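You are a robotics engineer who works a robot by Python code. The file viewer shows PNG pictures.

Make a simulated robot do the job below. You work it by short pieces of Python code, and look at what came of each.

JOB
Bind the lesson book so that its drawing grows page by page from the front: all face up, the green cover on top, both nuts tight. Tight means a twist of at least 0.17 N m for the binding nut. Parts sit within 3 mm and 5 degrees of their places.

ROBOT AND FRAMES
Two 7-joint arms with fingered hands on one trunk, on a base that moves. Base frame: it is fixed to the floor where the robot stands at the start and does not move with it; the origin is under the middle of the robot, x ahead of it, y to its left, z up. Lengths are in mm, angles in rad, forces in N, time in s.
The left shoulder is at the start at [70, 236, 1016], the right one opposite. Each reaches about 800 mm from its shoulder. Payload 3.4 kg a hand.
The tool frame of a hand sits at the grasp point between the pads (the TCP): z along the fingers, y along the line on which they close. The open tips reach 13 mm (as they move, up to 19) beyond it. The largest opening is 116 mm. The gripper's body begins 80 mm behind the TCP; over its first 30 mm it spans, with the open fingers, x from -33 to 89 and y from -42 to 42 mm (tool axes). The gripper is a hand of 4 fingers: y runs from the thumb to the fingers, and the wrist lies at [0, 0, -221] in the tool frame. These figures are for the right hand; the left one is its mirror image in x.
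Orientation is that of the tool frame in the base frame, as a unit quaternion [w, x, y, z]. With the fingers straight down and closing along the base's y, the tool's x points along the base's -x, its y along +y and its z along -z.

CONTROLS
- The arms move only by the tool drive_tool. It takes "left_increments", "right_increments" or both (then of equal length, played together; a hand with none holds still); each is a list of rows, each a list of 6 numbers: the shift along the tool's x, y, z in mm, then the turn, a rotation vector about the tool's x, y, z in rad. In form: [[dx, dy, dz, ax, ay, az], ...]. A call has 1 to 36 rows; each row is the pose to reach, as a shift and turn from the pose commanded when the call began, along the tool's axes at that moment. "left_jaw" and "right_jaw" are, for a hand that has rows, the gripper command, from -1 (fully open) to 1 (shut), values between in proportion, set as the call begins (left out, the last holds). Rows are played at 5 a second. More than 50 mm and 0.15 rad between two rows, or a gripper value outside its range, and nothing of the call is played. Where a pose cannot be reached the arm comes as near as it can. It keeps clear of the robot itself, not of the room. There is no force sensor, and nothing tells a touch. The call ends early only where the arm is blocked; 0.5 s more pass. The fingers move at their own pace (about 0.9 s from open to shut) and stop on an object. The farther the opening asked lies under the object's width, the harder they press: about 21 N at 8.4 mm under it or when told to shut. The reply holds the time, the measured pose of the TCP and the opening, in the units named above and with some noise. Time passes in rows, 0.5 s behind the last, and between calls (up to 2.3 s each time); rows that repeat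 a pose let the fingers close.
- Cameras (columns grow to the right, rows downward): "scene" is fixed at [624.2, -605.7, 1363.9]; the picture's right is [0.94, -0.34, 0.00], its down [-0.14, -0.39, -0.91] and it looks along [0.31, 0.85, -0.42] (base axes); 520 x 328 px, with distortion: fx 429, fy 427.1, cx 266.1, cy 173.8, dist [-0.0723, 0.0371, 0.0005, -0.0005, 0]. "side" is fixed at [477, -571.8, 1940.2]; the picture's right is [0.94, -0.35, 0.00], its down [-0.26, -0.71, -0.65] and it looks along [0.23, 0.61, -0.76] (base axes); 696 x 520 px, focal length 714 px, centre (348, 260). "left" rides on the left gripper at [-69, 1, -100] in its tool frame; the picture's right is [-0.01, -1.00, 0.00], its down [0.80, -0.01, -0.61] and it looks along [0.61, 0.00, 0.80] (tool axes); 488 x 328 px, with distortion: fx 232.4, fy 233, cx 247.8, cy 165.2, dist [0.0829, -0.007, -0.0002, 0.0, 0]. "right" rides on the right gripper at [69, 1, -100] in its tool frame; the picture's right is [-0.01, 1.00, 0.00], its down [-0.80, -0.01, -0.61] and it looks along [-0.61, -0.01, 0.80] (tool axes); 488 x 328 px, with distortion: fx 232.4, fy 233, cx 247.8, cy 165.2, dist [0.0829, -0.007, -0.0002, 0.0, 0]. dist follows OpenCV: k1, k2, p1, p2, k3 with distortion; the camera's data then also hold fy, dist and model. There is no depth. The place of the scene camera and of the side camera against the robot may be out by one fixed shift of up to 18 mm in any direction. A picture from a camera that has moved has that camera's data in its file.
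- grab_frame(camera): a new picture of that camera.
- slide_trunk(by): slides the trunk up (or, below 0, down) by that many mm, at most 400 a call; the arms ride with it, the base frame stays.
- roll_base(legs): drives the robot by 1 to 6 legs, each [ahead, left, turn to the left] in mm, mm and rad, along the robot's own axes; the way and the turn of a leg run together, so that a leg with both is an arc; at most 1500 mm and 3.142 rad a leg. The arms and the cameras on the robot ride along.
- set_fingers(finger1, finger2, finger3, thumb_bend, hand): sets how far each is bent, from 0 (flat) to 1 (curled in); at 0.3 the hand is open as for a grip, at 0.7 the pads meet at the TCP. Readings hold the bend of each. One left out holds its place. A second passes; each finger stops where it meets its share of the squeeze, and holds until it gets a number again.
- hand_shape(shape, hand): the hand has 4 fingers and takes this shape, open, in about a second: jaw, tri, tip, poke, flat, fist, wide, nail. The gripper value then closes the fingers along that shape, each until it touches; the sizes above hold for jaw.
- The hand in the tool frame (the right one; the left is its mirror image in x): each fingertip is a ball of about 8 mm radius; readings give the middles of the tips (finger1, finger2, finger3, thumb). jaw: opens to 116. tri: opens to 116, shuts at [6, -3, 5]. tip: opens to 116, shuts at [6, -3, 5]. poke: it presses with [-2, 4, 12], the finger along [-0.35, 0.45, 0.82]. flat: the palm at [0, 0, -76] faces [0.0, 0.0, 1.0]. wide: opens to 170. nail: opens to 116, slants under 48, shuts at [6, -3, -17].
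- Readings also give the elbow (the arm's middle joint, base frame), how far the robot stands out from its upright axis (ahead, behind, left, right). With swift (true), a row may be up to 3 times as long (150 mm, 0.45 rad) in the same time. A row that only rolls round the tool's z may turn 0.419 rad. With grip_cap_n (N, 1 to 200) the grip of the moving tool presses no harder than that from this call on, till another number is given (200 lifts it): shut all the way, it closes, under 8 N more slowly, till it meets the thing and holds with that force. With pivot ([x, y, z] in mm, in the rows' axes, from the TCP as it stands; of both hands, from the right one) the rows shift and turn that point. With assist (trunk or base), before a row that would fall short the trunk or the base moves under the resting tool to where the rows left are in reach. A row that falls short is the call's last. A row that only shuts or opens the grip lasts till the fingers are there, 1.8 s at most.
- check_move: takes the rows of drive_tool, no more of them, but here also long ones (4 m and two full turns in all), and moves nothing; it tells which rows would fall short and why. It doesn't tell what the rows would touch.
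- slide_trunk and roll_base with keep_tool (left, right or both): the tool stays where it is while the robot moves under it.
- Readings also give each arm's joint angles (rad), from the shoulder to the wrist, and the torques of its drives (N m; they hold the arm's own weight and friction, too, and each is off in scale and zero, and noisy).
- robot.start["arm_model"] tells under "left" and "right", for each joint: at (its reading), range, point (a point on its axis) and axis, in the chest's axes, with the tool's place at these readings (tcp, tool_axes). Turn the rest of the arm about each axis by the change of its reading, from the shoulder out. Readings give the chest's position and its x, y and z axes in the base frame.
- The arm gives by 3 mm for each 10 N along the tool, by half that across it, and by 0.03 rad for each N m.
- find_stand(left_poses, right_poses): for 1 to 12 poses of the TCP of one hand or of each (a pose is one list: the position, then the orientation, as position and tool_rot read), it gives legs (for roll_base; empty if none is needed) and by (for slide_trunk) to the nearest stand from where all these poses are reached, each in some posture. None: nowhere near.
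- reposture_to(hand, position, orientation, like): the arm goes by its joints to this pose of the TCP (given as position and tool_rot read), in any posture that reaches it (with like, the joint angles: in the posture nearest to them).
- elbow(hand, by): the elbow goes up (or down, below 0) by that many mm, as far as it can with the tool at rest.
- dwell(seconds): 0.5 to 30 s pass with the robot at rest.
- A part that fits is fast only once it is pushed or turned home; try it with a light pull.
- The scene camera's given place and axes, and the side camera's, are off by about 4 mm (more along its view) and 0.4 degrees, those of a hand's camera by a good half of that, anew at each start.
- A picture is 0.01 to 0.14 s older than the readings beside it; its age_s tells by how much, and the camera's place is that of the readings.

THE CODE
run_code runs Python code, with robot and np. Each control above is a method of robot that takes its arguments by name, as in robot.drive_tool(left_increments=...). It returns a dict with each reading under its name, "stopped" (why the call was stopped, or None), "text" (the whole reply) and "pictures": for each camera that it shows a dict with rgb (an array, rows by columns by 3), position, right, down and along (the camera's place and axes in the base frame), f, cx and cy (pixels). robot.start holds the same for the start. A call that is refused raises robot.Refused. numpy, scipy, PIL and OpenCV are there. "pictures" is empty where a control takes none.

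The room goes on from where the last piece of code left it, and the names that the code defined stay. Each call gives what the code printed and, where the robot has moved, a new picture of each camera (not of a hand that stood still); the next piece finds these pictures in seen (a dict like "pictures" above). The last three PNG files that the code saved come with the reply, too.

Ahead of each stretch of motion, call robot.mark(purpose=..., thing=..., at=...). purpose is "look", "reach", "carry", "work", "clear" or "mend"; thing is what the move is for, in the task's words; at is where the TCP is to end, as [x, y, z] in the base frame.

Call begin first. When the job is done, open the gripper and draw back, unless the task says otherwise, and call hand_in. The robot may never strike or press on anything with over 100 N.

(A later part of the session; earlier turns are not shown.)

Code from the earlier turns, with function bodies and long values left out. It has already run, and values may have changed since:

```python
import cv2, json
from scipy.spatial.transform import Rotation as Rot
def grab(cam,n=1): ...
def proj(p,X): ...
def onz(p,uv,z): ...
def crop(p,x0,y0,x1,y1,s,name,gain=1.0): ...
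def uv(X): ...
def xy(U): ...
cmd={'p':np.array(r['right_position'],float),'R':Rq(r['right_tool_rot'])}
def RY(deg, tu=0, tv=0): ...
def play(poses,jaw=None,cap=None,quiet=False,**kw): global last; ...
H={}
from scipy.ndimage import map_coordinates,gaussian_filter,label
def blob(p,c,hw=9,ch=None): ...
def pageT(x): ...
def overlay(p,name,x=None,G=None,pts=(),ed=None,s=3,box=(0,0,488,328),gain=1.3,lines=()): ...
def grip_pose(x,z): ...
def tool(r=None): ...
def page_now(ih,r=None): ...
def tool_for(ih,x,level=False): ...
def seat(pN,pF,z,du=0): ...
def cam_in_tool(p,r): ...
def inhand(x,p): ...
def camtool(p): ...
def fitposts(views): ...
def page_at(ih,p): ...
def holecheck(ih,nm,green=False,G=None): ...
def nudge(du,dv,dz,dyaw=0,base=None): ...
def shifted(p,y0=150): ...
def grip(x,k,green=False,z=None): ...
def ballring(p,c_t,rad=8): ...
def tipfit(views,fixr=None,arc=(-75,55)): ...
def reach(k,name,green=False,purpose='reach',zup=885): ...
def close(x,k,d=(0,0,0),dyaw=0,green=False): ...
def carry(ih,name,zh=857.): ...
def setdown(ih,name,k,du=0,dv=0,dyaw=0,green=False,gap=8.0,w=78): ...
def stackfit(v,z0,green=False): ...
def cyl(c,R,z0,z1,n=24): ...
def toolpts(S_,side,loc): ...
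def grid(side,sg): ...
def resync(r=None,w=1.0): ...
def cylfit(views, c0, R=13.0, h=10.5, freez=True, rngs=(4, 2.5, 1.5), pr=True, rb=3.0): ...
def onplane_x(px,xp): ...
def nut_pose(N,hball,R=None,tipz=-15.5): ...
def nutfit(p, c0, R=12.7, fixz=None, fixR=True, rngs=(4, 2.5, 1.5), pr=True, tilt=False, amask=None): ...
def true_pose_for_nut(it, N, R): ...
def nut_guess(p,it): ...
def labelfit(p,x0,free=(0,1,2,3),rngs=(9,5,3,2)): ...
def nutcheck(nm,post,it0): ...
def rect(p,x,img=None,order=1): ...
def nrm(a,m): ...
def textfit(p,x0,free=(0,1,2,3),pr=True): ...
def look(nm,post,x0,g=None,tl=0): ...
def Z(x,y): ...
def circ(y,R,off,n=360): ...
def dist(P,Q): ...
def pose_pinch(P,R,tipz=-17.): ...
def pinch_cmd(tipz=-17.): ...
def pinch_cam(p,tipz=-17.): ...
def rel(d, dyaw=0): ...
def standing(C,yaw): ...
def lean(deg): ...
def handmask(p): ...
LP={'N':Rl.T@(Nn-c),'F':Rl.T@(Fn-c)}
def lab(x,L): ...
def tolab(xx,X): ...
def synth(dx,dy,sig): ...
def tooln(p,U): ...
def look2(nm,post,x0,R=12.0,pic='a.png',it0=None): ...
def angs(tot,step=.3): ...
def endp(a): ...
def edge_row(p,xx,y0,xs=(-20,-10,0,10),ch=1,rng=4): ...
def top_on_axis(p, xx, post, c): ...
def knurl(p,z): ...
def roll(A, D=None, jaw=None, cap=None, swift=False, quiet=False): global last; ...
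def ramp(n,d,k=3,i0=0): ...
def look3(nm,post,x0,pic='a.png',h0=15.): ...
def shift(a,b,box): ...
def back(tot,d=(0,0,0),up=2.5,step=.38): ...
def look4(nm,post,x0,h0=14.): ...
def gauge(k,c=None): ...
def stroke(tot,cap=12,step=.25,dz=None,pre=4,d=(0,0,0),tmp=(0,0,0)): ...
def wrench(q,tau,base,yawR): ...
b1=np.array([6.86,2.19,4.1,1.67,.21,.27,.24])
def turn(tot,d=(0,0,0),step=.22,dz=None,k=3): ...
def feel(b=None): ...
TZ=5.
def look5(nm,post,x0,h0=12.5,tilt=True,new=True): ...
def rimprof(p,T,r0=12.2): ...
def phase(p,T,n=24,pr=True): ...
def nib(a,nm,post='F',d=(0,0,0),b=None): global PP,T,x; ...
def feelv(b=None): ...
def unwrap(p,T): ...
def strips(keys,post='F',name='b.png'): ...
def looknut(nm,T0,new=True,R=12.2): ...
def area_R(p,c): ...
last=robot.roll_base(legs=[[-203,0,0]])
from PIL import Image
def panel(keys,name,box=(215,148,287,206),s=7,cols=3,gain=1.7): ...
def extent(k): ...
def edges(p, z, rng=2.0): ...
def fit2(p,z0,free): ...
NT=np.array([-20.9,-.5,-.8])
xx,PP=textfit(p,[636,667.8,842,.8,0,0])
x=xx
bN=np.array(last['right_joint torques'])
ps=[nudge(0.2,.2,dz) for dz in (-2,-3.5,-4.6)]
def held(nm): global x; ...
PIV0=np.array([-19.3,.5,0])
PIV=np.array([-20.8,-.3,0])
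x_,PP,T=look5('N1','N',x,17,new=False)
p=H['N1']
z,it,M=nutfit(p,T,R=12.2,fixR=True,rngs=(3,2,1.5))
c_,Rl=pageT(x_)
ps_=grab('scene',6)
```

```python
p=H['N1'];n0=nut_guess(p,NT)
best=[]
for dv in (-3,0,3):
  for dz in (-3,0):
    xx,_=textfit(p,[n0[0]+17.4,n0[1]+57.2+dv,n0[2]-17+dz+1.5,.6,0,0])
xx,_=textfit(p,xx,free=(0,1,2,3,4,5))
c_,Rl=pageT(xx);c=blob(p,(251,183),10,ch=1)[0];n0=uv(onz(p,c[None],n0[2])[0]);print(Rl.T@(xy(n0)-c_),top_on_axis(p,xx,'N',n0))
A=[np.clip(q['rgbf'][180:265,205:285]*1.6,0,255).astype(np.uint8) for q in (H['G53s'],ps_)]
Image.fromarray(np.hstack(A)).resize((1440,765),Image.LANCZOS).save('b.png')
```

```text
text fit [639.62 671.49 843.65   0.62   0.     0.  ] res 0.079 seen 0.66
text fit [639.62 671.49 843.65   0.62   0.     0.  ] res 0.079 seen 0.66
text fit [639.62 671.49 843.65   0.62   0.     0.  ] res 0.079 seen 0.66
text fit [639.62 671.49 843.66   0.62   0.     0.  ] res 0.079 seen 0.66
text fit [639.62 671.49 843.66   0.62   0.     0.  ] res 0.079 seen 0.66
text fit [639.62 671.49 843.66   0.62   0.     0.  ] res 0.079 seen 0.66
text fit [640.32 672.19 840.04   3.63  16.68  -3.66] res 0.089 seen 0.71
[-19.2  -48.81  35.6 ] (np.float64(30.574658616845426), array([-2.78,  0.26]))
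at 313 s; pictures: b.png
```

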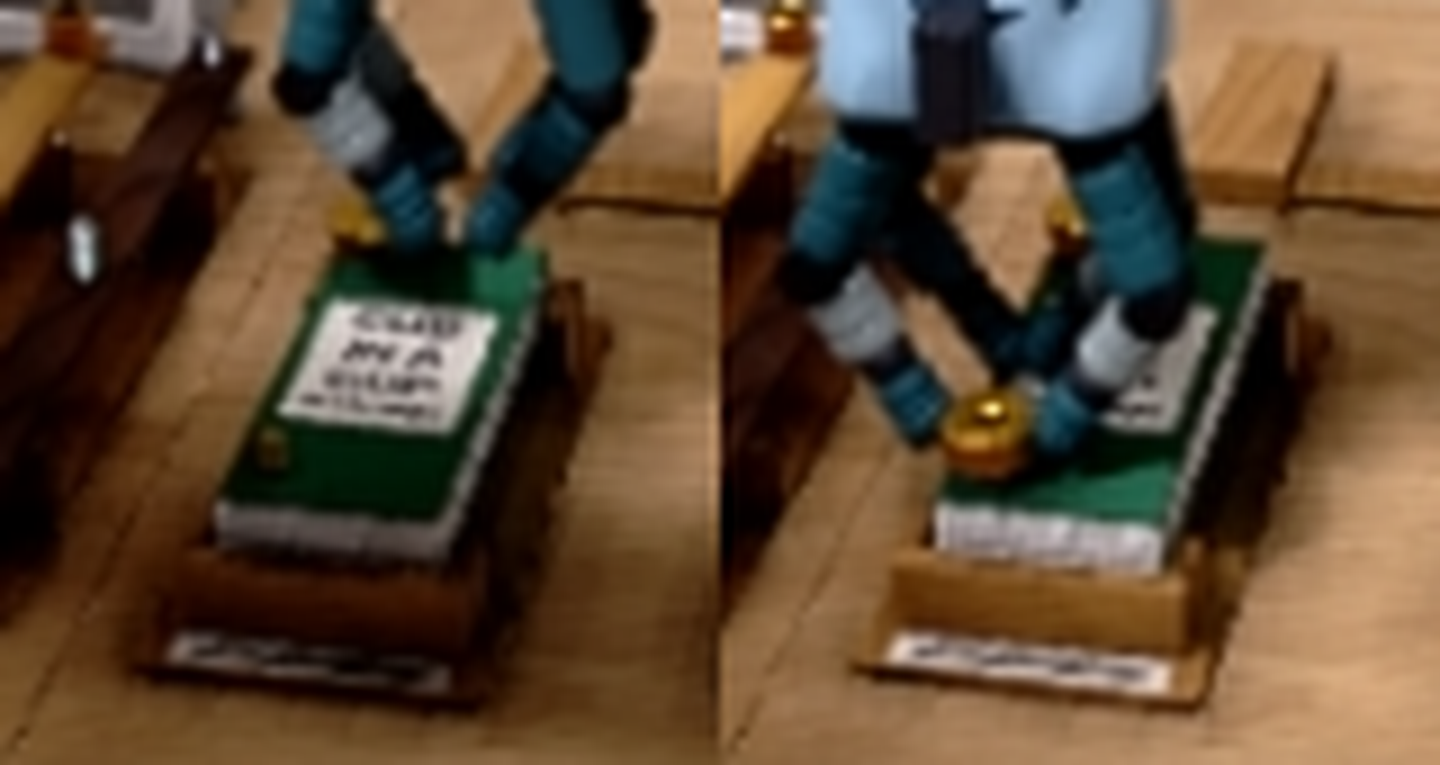

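```python
x=np.array([637.45,668.5,843.,.6,0,0])
cN_=cmd['p']+cmd['R']@PIV;print(uv(cN_))
PIV=PIV0.copy();d=uv(cN_)-uv(cmd['p']+cmd['R']@PIV)+[0,0,2.6];print(d)
back(5.6,d,up=4.0)
def look6(nm,post='N',h0=16.,new=True,pr=True):
    # flat-book fit, started from the nut seen between the fingers
    p=grab('right',8) if new else H[nm];H[nm]=p
    c=blob(p,(251,181),12,ch=1)[0];n0=uv(onz(p,c[None],nut_guess(p,[-19.3,0,0])[2])[0])
    z,it,M=nutfit(p,n0,R=12.2,fixR=True,rngs=(5,4,2.5,1.5),pr=False)
    out=''
    try:
        xx,_=textfit(p,[z[0]-LP[post][0],z[1]-LP[post][1],z[2]-h0,.6,0,0],pr=False);out=(xx,top_on_axis(p,xx,post,z))
    except Exception as e: out=repr(e)
    print('blob',c,'nut top in tool (by size)',it,'| pinch - nut top',nut_guess(p,[-19.25,0,TZ])-z[:3],'| label, top on axis',out)
    overlay(p,'a.png',pts=list(M[0]),s=4,box=(110,40,390,260),gain=1.6)
    return z[:3],it
T,it=look6('N2')
```

```text
[621.94 611.49 856.98]
[-0.78 -1.51  2.6 ]
t 317.8 stop None ["right joints allow a turn about the tool's z of: [5.934, 0.0]"] | uvz [634.31 625.71 859.6 ] err [ 0.82 -1.25 -0.01] rerr [-0.16  0.07 -0.19] w 36.8 elbow [ 893.  471. 1134.]
    q [1.309, 1.154, -1.609, 2.241, 1.312, -1.421, -2.916] tau [6.72, 3.12, 4.25, 1.78, 0.14, 0.4, 0.19] chest z 1170.5
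[[19.4, 25.1, 4.6], [-19.6, 26.1, 4.0], [-18.7, -25.6, 4.1], [18.4, -25.2, 4.7]]
blob [248.67 176.73] nut top in tool (by size) [-14.2   -1.36  -2.96] | pinch - nut top [-2.09 -4.79 -7.96] | label, top on axis (array([640.64, 670.14, 841.86,   0.62,   0.  ,   0.  ]), (np.float64(15.769341132068988), array([-0.62,  0.51])))
at 318 s; pictures: scene, right, side, a.png
```

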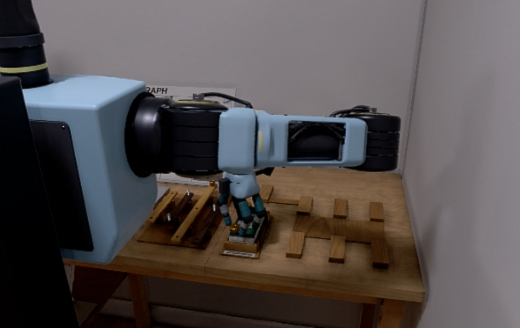

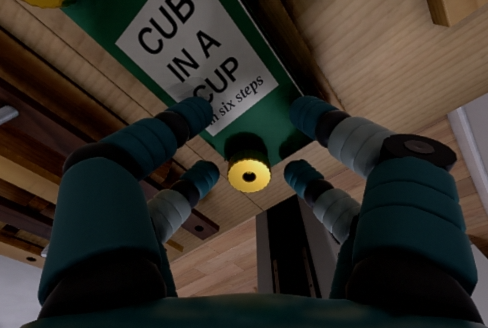

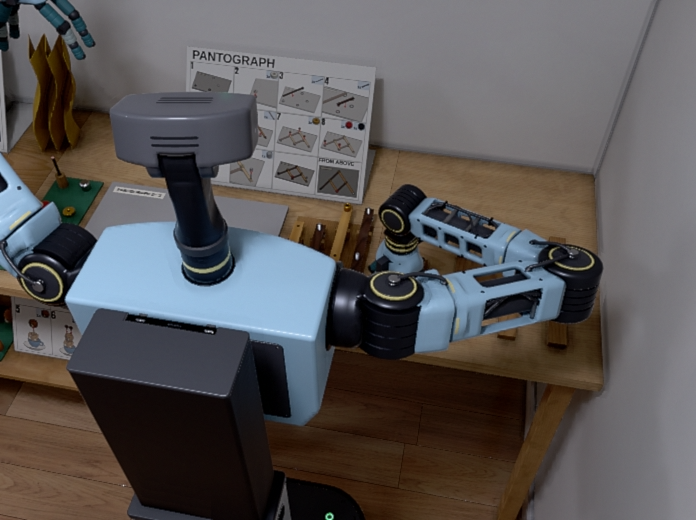

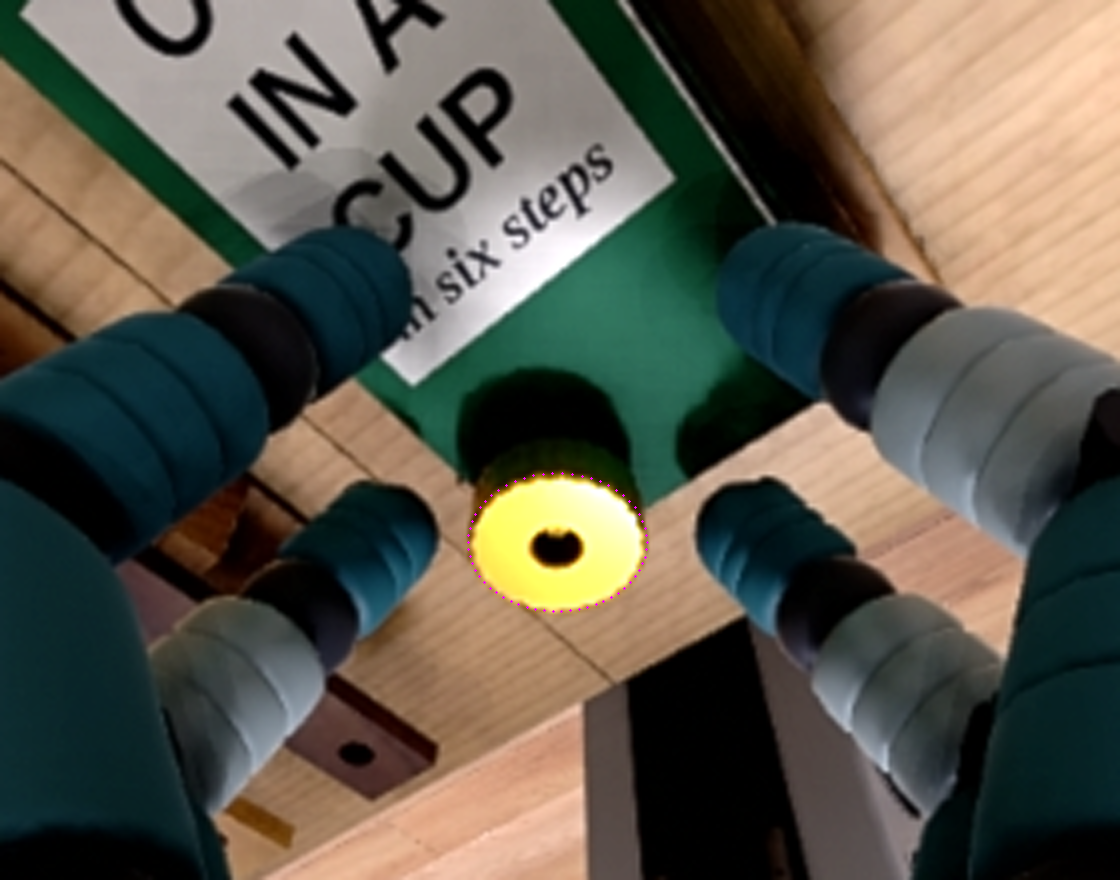

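```python
def look6(nm,post='N',h0=16.,new=True):
    p=grab('right',8) if new else H[nm];H[nm]=p
    c=blob(p,(251,179),12,ch=1)[0];n0=uv(onz(p,c[None],nut_guess(p,[-19.3,0,0])[2])[0])
    z,it,M=nutfit(p,n0,R=12.2,fixz=n0[2],fixR=False,rngs=(5,4,2.5,1.5),pr=False)
    xx,_=textfit(p,[z[0]-LP[post][0],z[1]-LP[post][1],z[2]-h0,.6,0,0],pr=False);h,lat=top_on_axis(p,xx,post,z)
    z,it,M=nutfit(p,uv(onz(p,c[None],xx[2]+h0)[0]),R=12.2,fixz=xx[2]+h0,fixR=False,rngs=(4,2.5,1.5),pr=False)
    off=nut_guess(p,[-19.25,.3,TZ])-z[:3]
    print('blob',c,'label',xx[:4],'top if on axis %.2f'%h,lat,'R %.2f'%z[3],'| at h0 top in tool',it,'| pinch - nut top',off)
    overlay(p,'a.png',pts=list(M[0]),s=4,box=(110,40,390,260),gain=1.4)
    return off
for h0 in (15.8,16.5,17.2): off=look6('N2',h0=h0,new=False)
```

```text
blob [248.68 176.73] label [640.64 670.14 841.86   0.62] top if on axis 15.77 [-0.62  0.51] R 12.79 | at h0 top in tool [-18.15  -1.36   1.75] | pinch - nut top [ 0.61 -1.89 -3.25]
blob [248.68 176.73] label [640.64 670.14 841.86   0.62] top if on axis 15.77 [-0.62  0.51] R 12.71 | at h0 top in tool [-17.57  -1.36   1.05] | pinch - nut top [ 0.25 -2.34 -3.95]
blob [248.68 176.73] label [640.64 670.14 841.86   0.62] top if on axis 15.77 [-0.62  0.51] R 12.62 | at h0 top in tool [-16.98  -1.36   0.35] | pinch - nut top [-0.12 -2.8  -4.65]
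at 318 s; pictures: a.png
```

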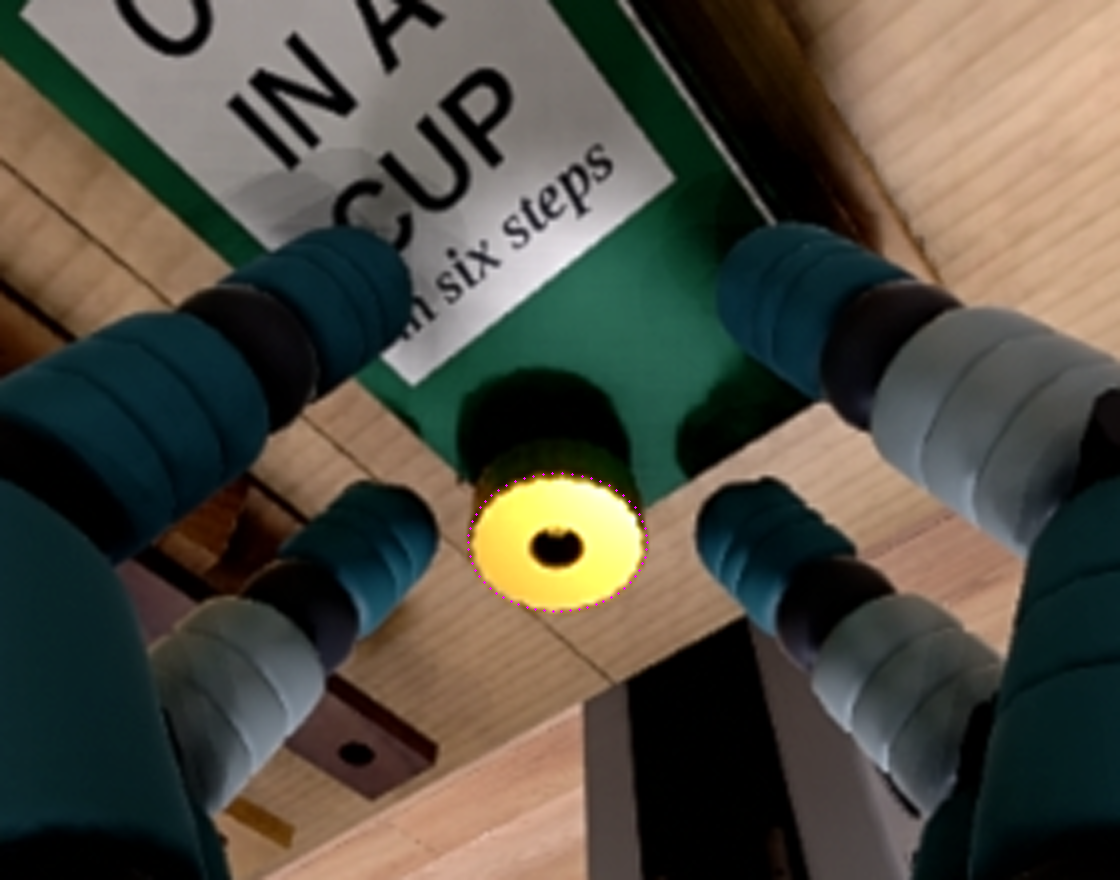

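```python
stroke(5.65,cap=12,d=(.2,.9,-.8),tmp=(-.6,1.2,0))
off=look6('N3',h0=15.2);feel(b1)
```

```text
t 323.9 stop None ["right joints allow a turn about the tool's z of: [0.349, -5.76]"] | uvz [622.67 633.77 857.7 ] err [ 0.37  2.07 -0.06] rerr [ 0.09 -0.11 -0.36] w 5.0 elbow [ 882.  474. 1095.]
    q [1.0, 1.082, -1.276, 2.213, 1.227, -1.55, 2.723] tau [5.28, 3.76, 2.87, 3.58, 1.13, -0.49, 0.2] chest z 1171.0
[[18.5, 8.0, 4.2], [-19.6, 18.2, 3.6], [-19.1, -16.0, 4.1], [19.3, -3.3, 4.2]]
blob [252.96 182.61] label [640.9  671.16 841.12   0.88] top if on axis 15.17 [-0.79  0.02] R 12.77 | at h0 top in tool [-21.68   0.84   0.82] | pinch - nut top [-0.45  2.46 -4.17]
force, twist on nut [ 1.57 -5.85  1.52  0.01]
at 324 s; pictures: scene, right, side, a.png
```

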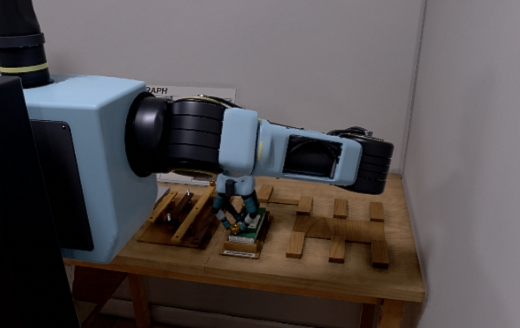

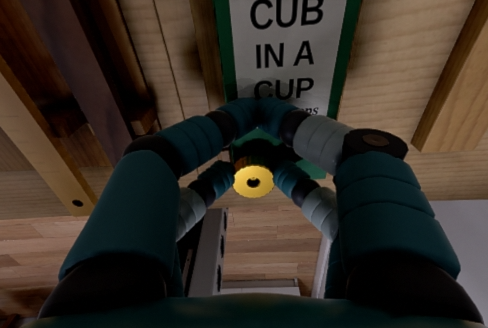

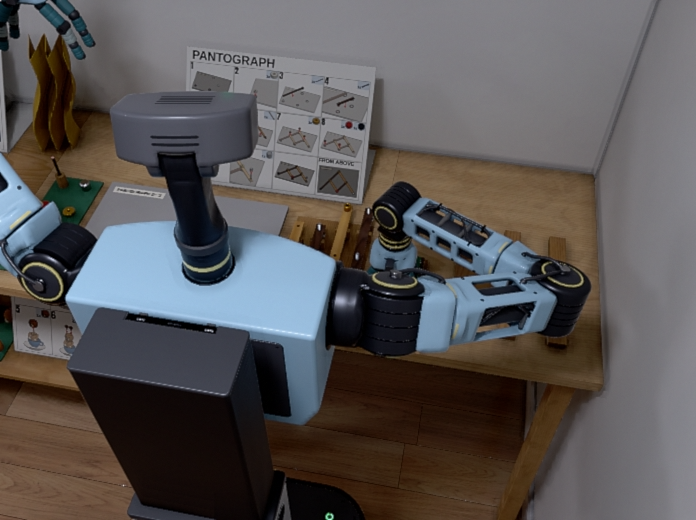

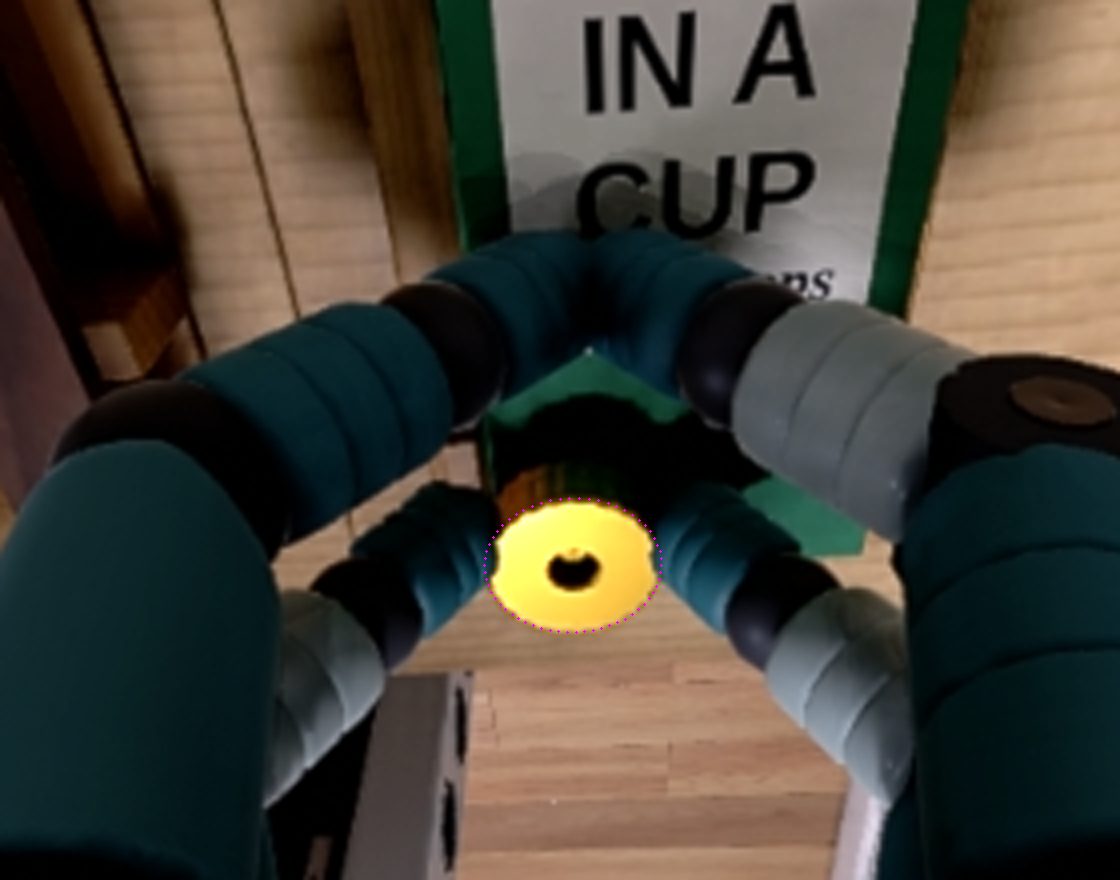

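```python
back(5.65,(0,0,0),up=2.5)
off=look6('N4',h0=15.6)
```

```text
t 328.7 stop None ["right joints allow a turn about the tool's z of: [5.934, 0.0]"] | uvz [633.69 628.39 856.4 ] err [ 0.    0.53 -1.33] rerr [-0.07  0.15  0.04] w 36.6 elbow [ 890.  470. 1129.]
    q [1.285, 1.152, -1.592, 2.236, 1.3, -1.419, -2.922] tau [6.93, 2.58, 4.14, 1.42, 0.1, 0.3, 0.25] chest z 1171.1
[[19.1, 26.6, 5.3], [-18.8, 27.2, 4.6], [-19.2, -26.2, 3.4], [18.5, -26.4, 4.6]]
blob [250.59 180.76] label [641.05 669.67 842.01   0.72] top if on axis 14.96 [-0.64  0.51] R 12.68 | at h0 top in tool [-18.52  -0.28  -0.99] | pinch - nut top [-0.01 -0.91 -5.99]
at 329 s; pictures: scene, right, side, a.png
```

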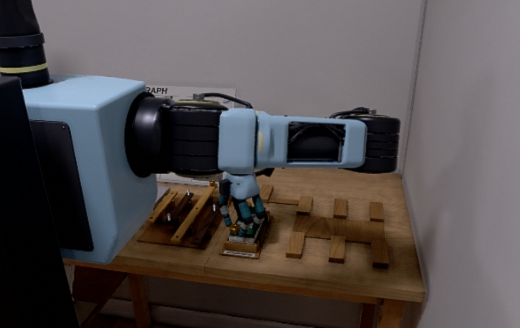

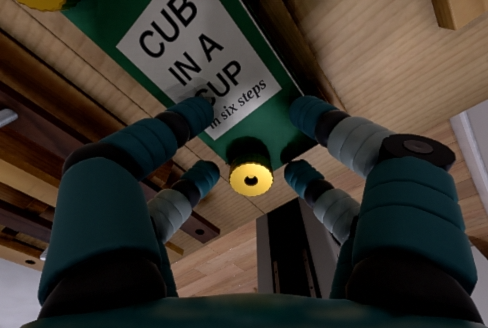

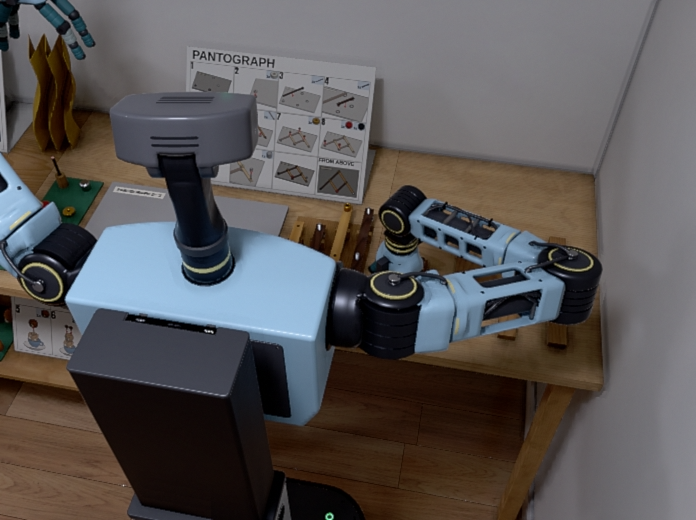

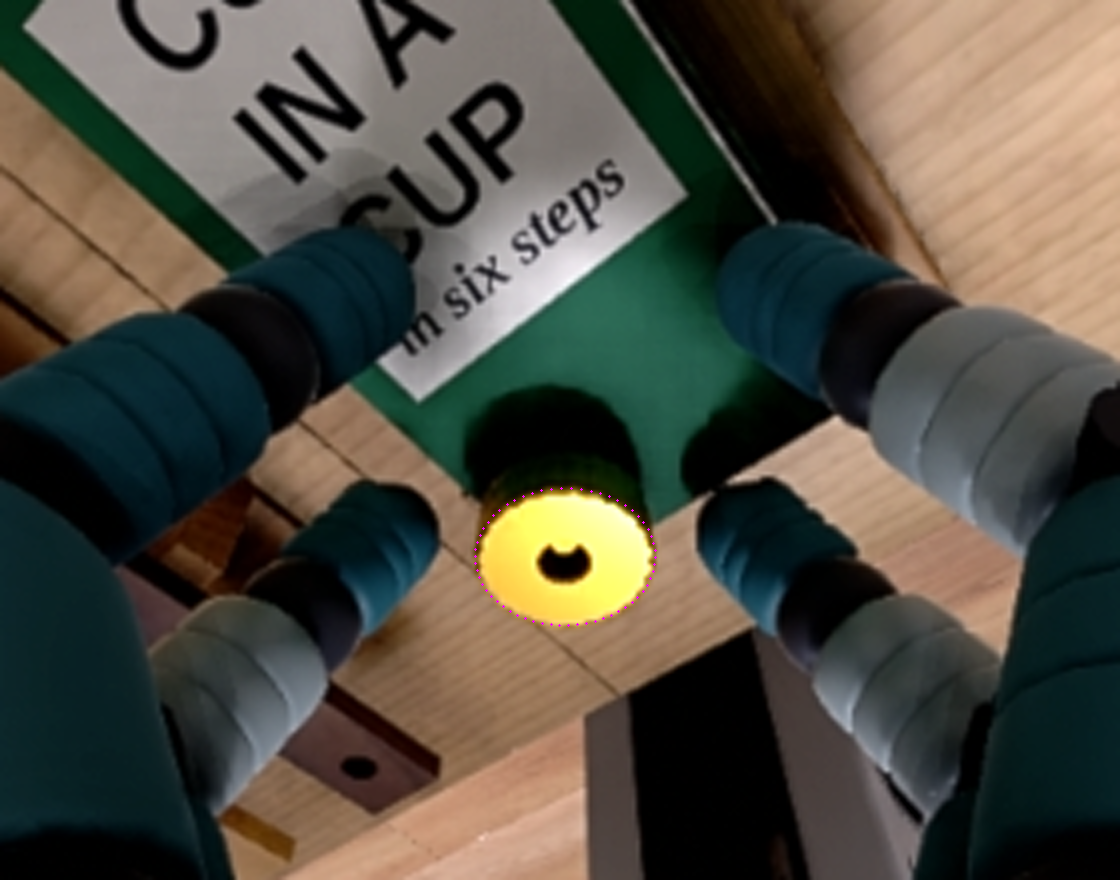

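```python
def yawof(p):
    R=camtool(p)[1];return np.degrees(Rot.from_matrix(R@RY(0).T).as_rotvec()[2])
def bores(keys,name='a.png',cols=8):
    ims=[]
    for k in keys:
        p=H[k]
        try:c=blob(p,(251,180),12,ch=1)[0].round().astype(int)
        except Exception:c=np.array([251,180])
        a=np.clip(p['rgbf'],0,255)[c[1]-11:c[1]+9,c[0]-10:c[0]+10];a=np.clip(a*220/np.percentile(a[...,0],80),0,255).astype(np.uint8)
        a=cv2.resize(a,None,fx=9,fy=9,interpolation=cv2.INTER_CUBIC);cv2.putText(a,'%s %d'%(k,yawof(p)),(2,16),0,.55,(255,0,255),2);ims.append(a)
    while len(ims)%cols:ims.append(ims[0]*0)
    Image.fromarray(np.vstack([np.hstack(ims[i:i+cols]) for i in range(0,len(ims),cols)])).save(name)
bores(['G%d'%i for i in range(8,35)]+['G49','N1','N2','N3','N4'])
```

```text
at 329 s; pictures: a.png
```

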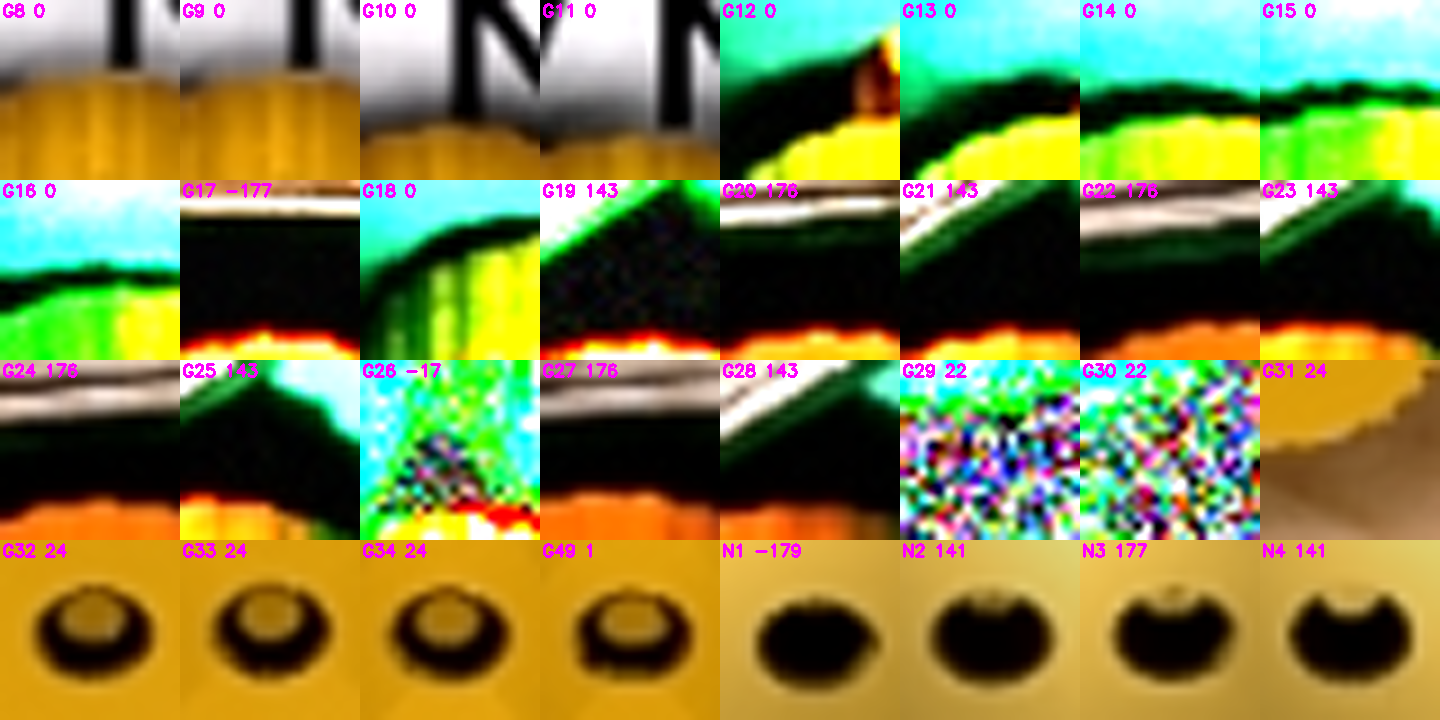

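```python
def stroke2(tot,d0=(0,0,0),d1=(0,0,0),cap=12,step=.25,pre=4):
    A=np.r_[np.zeros(pre),angs(tot,step)];f=A/tot
    D=np.outer(f,[0,0,-1.0*tot/(2*np.pi)])+ramp(len(A),d0,max(pre//2,1))+np.outer(f,np.subtract(d1,d0))
    robot.mark(purpose='work',thing='binding nut',at=endp(tot))
    return roll(A,D,jaw=1 if pre else None,cap=cap,swift=step>.15)
def gap(k):
    p=H[k];g=p['rgbf'][...,1];c=blob(p,(251,181),12,ch=1)[0];ys=np.arange(-9,9,.05)
    pr=np.mean([map_coordinates(g,[c[1]+ys,c[0]+dx+0*ys],order=3) for dx in(-.7,0,.7)],0)
    t=(pr.min()+np.median([pr[0],pr[-1]]))*.45;L,n=label(pr<t);d=ys[L==L[pr.argmin()]];return round(d.max()-d.min(),2)
print([(k,gap(k)) for k in ('G33','G34','G49','N1','N2','N3','N4')])
stroke2(5.65,(0,.9,.6),(0,-1.0,0))
off=look6('N5',h0=14.7);feel(b1);print(gap('N5'))
```

```text
[('G33', np.float64(4.05)), ('G34', np.float64(4.0)), ('G49', np.float64(3.5)), ('N1', np.float64(9.1)), ('N2', np.float64(8.3)), ('N3', np.float64(7.4)), ('N4', np.float64(7.15))]
t 336.6 stop None ["right joints allow a turn about the tool's z of: [0.349, -5.76]"] | uvz [622.08 633.4  855.8 ] err [-0.22  2.7  -1.06] rerr [-0.21  0.06 -0.1 ] w 3.8 elbow [ 881.  470. 1093.]
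    q [0.998, 1.082, -1.283, 2.215, 1.227, -1.545, 2.723] tau [5.85, 3.16, 2.88, 2.75, 1.09, -0.26, 0.26] chest z 1171.8
[[18.8, 6.8, 5.0], [-19.2, 19.3, 4.1], [-19.2, -16.1, 3.9], [19.3, -4.1, 4.3]]
blob [252.92 179.99] label [640.52 670.49 842.27   0.85] top if on axis 13.58 [-0.9   0.02] R 12.37 | at h0 top in tool [-17.99   0.95  -0.33] | pinch - nut top [-0.69 -1.24 -5.33]
force, twist on nut [ 0.75 -4.93  1.03 -0.04]
6.3
at 337 s; pictures: scene, right, side, a.png
```

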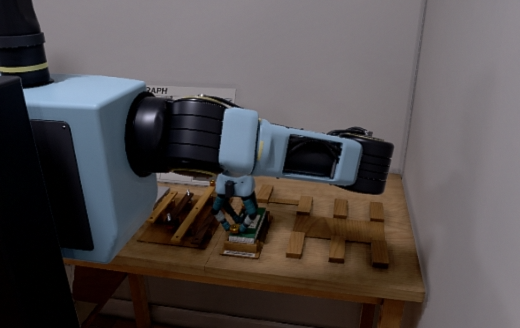

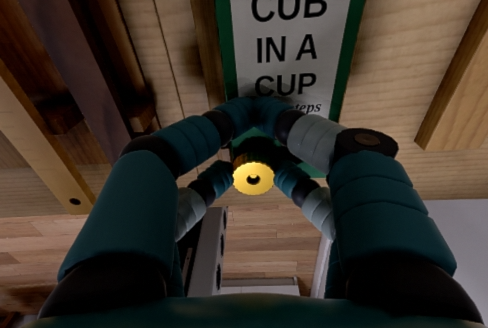

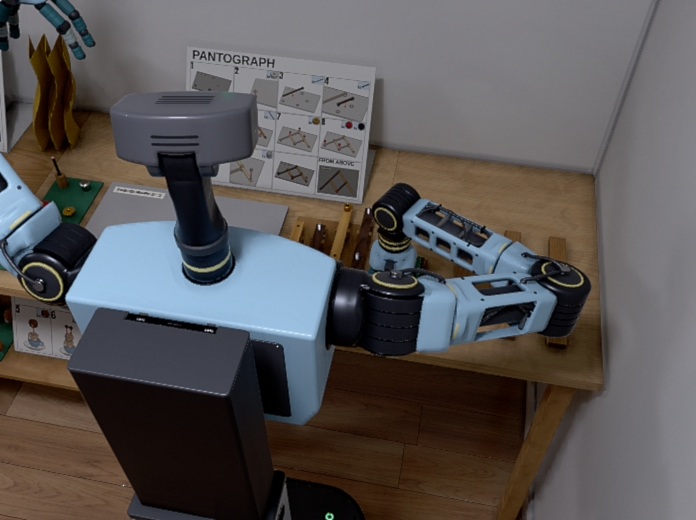

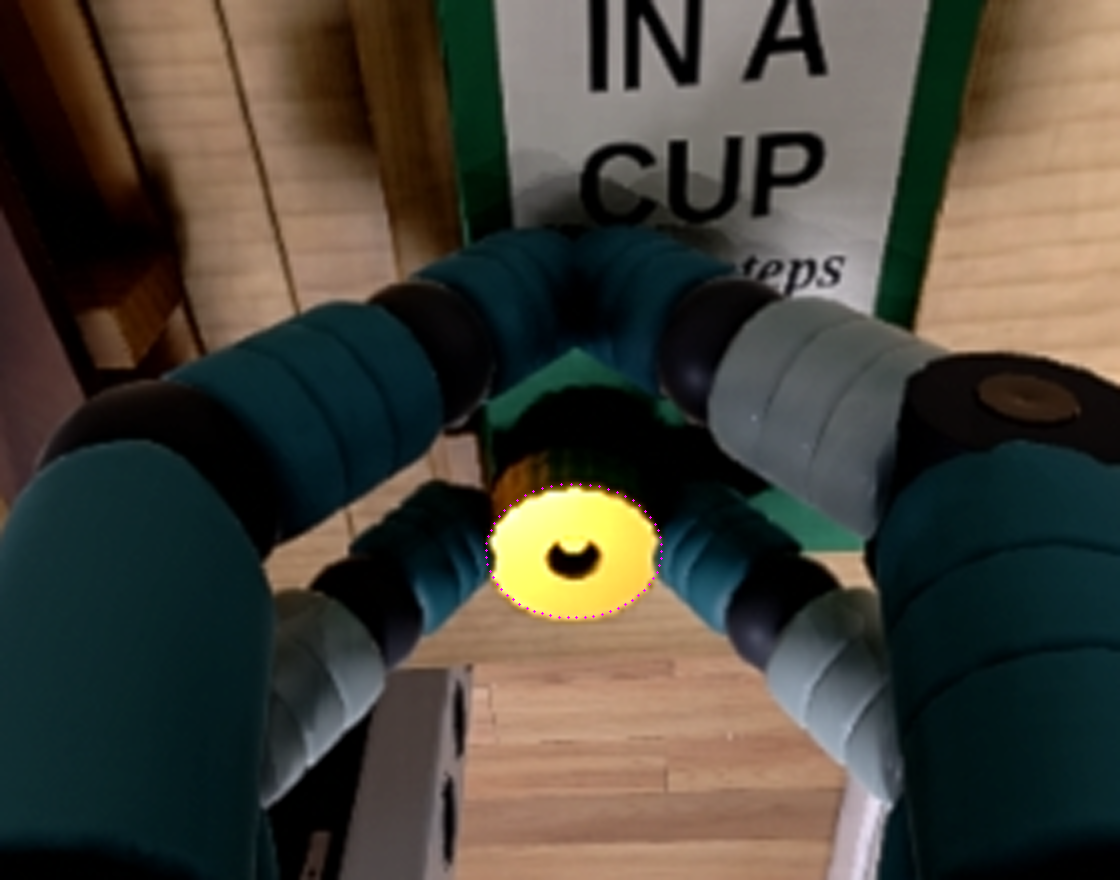

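```python
print([(k,tuple(uv(H[k]['position']).round().astype(int))) for k in list(H.keys())[:70] if isinstance(H[k],dict) and 'position' in H[k]])
s0=robot.start['pictures']
crop(s0['scene'],205,180,295,265,10,'a.png',1.6)
c=proj(s0['side'],xy([635,668,835]))[0].astype(int);crop(s0['side'],c[0]-50,c[1]-55,c[0]+50,c[1]+55,9,'b.png',1.5)
```

```text
[('0', (np.int64(470), np.int64(719), np.int64(1150))), ('A', (np.int64(587), np.int64(562), np.int64(1051))), ('B', (np.int64(645), np.int64(566), np.int64(988))), ('C', (np.int64(745), np.int64(575), np.int64(959))), ('D', (np.int64(744), np.int64(569), np.int64(923))), ('E', (np.int64(744), np.int64(569), np.int64(923))), ('F', (np.int64(661), np.int64(589), np.int64(966))), ('G', (np.int64(638), np.int64(590), np.int64(962))), ('H', (np.int64(642), np.int64(593), np.int64(959))), ('I', (np.int64(641), np.int64(593), np.int64(953))), ('J', (np.int64(640), np.int64(592), np.int64(936))), ('p5_pre', (np.int64(859), np.int64(766), np.int64(919))), ('p5_held', (np.int64(859), np.int64(767), np.int64(920))), ('p5_hover', (np.int64(638), np.int64(595), np.int64(958))), ('K', (np.int64(639), np.int64(594), np.int64(964))), ('p5_in', (np.int64(639), np.int64(593), np.int64(952))), ('p5_set', (np.int64(639), np.int64(593), np.int64(935))), ('p4_pre', (np.int64(939), np.int64(569), np.int64(919))), ('p4_held', (np.int64(938), np.int64(569), np.int64(921))), ('p4_hover', (np.int64(638), np.int64(589), np.int64(960))), ('p4_in', (np.int64(640), np.int64(592), np.int64(953))), ('p4_set', (np.int64(639), np.int64(591), np.int64(938))), ('p3_pre', (np.int64(757), np.int64(753), np.int64(919))), ('p3_held', (np.int64(757), np.int64(754), np.int64(920))), ('p3_hover', (np.int64(642), np.int64(592), np.int64(959))), ('p3_low', (np.int64(641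), np.int64(592), np.int64(941))), ('p3_set', (np.int64(640), np.int64(592), np.int64(940))), ('p3_set2', (np.int64(640), np.int64(592), np.int64(940))), ('p2_pre', (np.int64(948), np.int64(755), np.int64(919))), ('p2_held', (np.int64(948), np.int64(755), np.int64(920))), ('p2_hover', (np.int64(640), np.int64(591), np.int64(961))), ('p2_low', (np.int64(640), np.int64(591), np.int64(947))), ('p2_set', (np.int64(640), np.int64(592), np.int64(941))), ('p1_pre', (np.int64(846), np.int64(557), np.int64(920))), ('p1_held', (np.int64(846), np.int64(558), np.int64(918))), ('p1_hover', (np.int64(638), np.int64(593), np.int64(961))), ('p1_low', (np.int64(637), np.int64(593), np.int64(948))), ('p1_set', (np.int64(637), np.int64(592), np.int64(944))), ('cov_pre', (np.int64(648), np.int64(793), np.int64(921))), ('cov_held', (np.int64(648), np.int64(793), np.int64(921))), ('cov_hover', (np.int64(642), np.int64(590), np.int64(962))), ('cov_hover2', (np.int64(639), np.int64(591), np.int64(958))), ('cov_low', (np.int64(640), np.int64(590), np.int64(951))), ('cov_set', (np.int64(639), np.int64(591), np.int64(947))), ('N0', (np.int64(657), np.int64(774), np.int64(976))), ('N0b', (np.int64(657), np.int64(774), np.int64(975))), ('N1', (np.int64(621), np.int64(704), np.int64(958))), ('N2', (np.int64(677), np.int64(680), np.int64(960))), ('N3', (np.int64(625), np.int64(703), np.int64(958))), ('N4', (np.int64(677), np.int64(681), np.int64(957))), ('N5', (np.int64(624), np.int64(700), np.int64(957))), ('N6', (np.int64(656), np.int64(985), np.int64(893))), ('N7', (np.int64(655), np.int64(983), np.int64(914))), ('N8', (np.int64(654), np.int64(985), np.int64(894))), ('N9', (np.int64(655), np.int64(982), np.int64(894))), ('N10', (np.int64(655), np.int64(982), np.int64(892))), ('N11', (np.int64(657),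 np.int64(983), np.int64(910))), ('F1', (np.int64(622), np.int64(679), np.int64(962))), ('F2', (np.int64(624), np.int64(678), np.int64(962))), ('F3', (np.int64(619), np.int64(639), np.int64(947))), ('F4', (np.int64(619), np.int64(638), np.int64(944))), ('F5', (np.int64(619), np.int64(638), np.int64(942))), ('F6', (np.int64(619), np.int64(641), np.int64(940))), ('F7', (np.int64(618), np.int64(643), np.int64(940))), ('F8', (np.int64(619), np.int64(639), np.int64(940))), ('F9', (np.int64(619), np.int64(639), np.int64(940))), ('G1', (np.int64(602), np.int64(623), np.int64(939))), ('G2', (np.int64(602), np.int64(623), np.int64(939))), ('G3', (np.int64(639), np.int64(598), np.int64(936))), ('G4', (np.int64(639), np.int64(607), np.int64(936)))]
at 337 s; pictures: a.png, b.png
```

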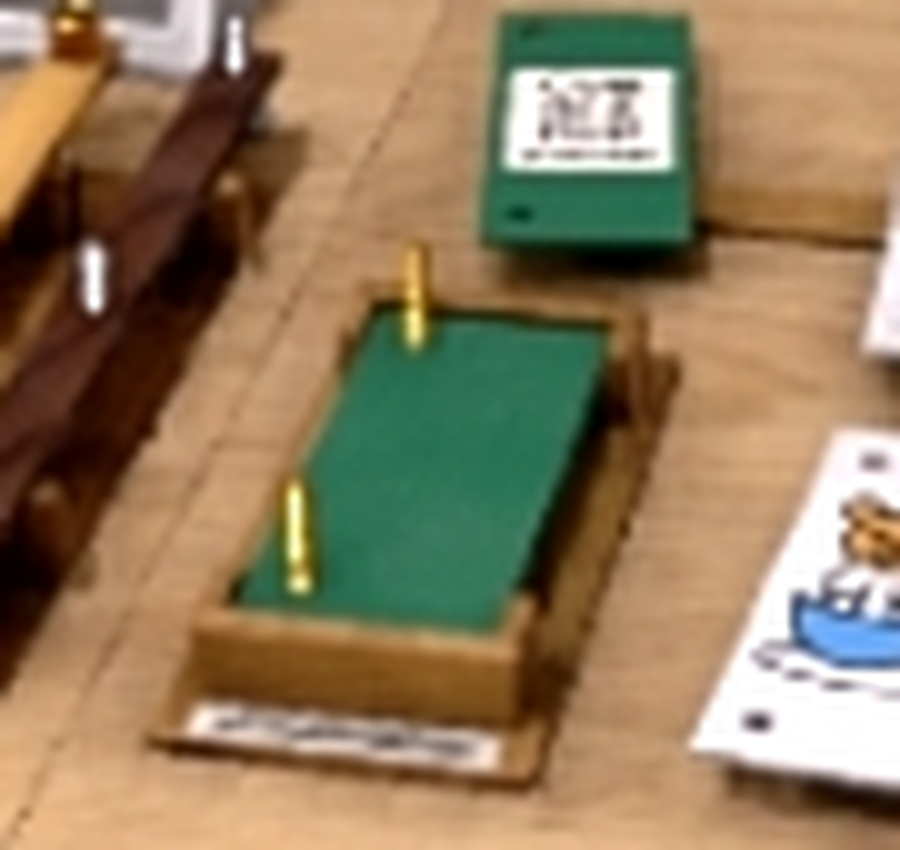

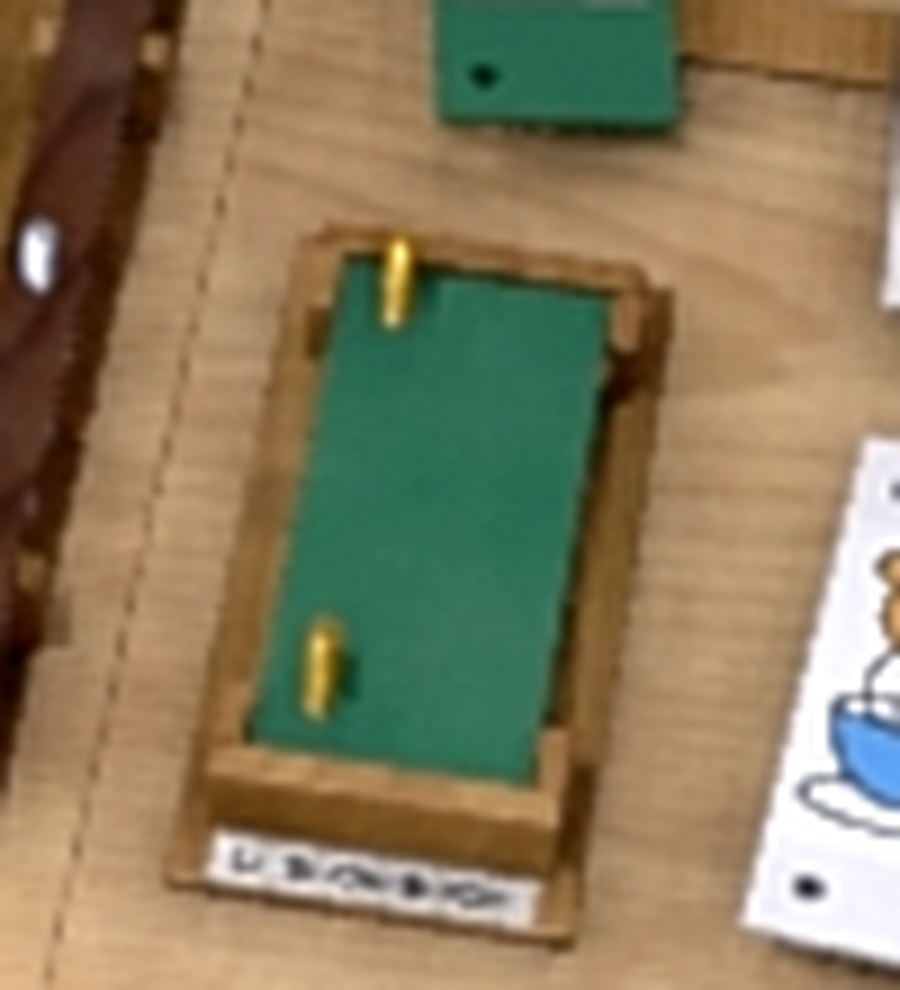

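```python
back(5.65,(0.2,1.3,0.3),up=2.5)
off=look6('N6',h0=14.6);print(gap('N6'))
```

```text
t 341.3 stop None ["right joints allow a turn about the tool's z of: [5.934, 0.0]"] | uvz [633.58 628.2  857.3 ] err [-0.32  0.04  0.17] rerr [-0.23  0.15 -0.07] w 36.0 elbow [ 892.  472. 1130.]
    q [1.297, 1.147, -1.6, 2.232, 1.307, -1.417, -2.922] tau [8.31, 2.1, 4.48, 1.45, 0.25, 0.16, 0.15] chest z 1169.2
[[18.9, 26.3, 4.3], [-19.2, 26.2, 4.5], [-18.9, -25.3, 3.6], [19.7, -25.7, 4.3]]
blob [252.47 179.07] label [641.53 671.46 842.95   0.68] top if on axis 14.04 [-0.7   0.54] R 12.66 | at h0 top in tool [-17.9    0.76  -0.01] | pinch - nut top [-1.21 -0.77 -5.  ]
6.2
at 341 s; pictures: scene, right, side, a.png
```

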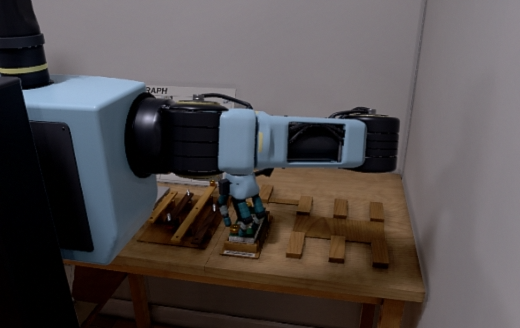

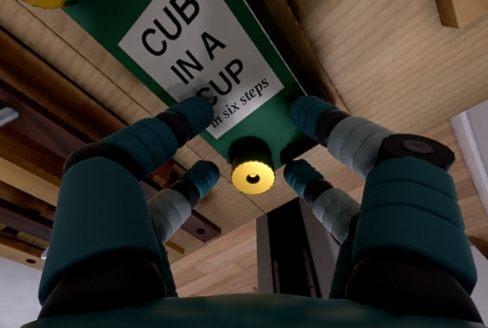

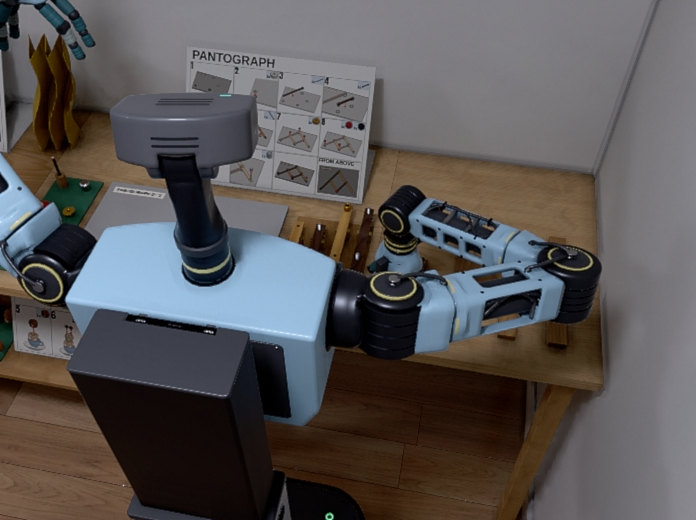

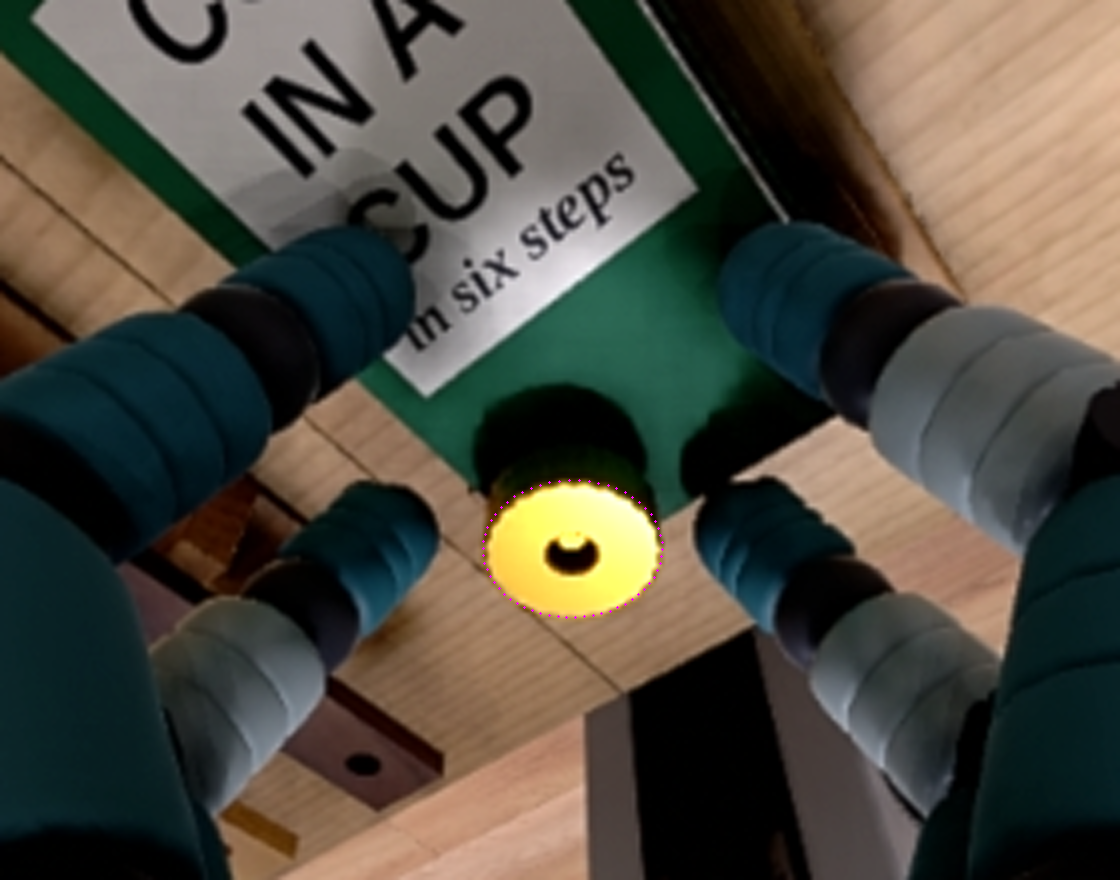

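```python
stroke2(5.65,(.7,.6,0),(.7,-1.0,-.2))
off=look6('N7',h0=13.8);feel(b1);print(gap('N7'))
```

```text
t 348.9 stop None ["right joints allow a turn about the tool's z of: [0.349, -5.76]"] | uvz [622.61 632.55 855.6 ] err [-0.59  1.56 -0.46] rerr [-0.17 -0.09 -0.26] w 6.6 elbow [ 885.  472. 1092.]
    q [1.002, 1.086, -1.285, 2.215, 1.229, -1.545, 2.721] tau [6.51, 4.09, 3.49, 2.26, 0.7, 0.02, 0.31] chest z 1169.5
[[18.5, 5.8, 4.0], [-18.2, 18.9, 3.8], [-19.5, -16.8, 3.9], [19.7, -5.0, 3.2]]
blob [251.29 180.28] label [640.91 672.02 842.15   0.95] top if on axis 12.61 [-0.89  0.03] R 12.51 | at h0 top in tool [-18.44  -0.07  -0.08] | pinch - nut top [ 0.35 -0.8  -5.09]
force, twist on nut [ 0.66 -2.61  0.89 -0.09]
5.15
at 349 s; pictures: scene, right, side, a.png
```

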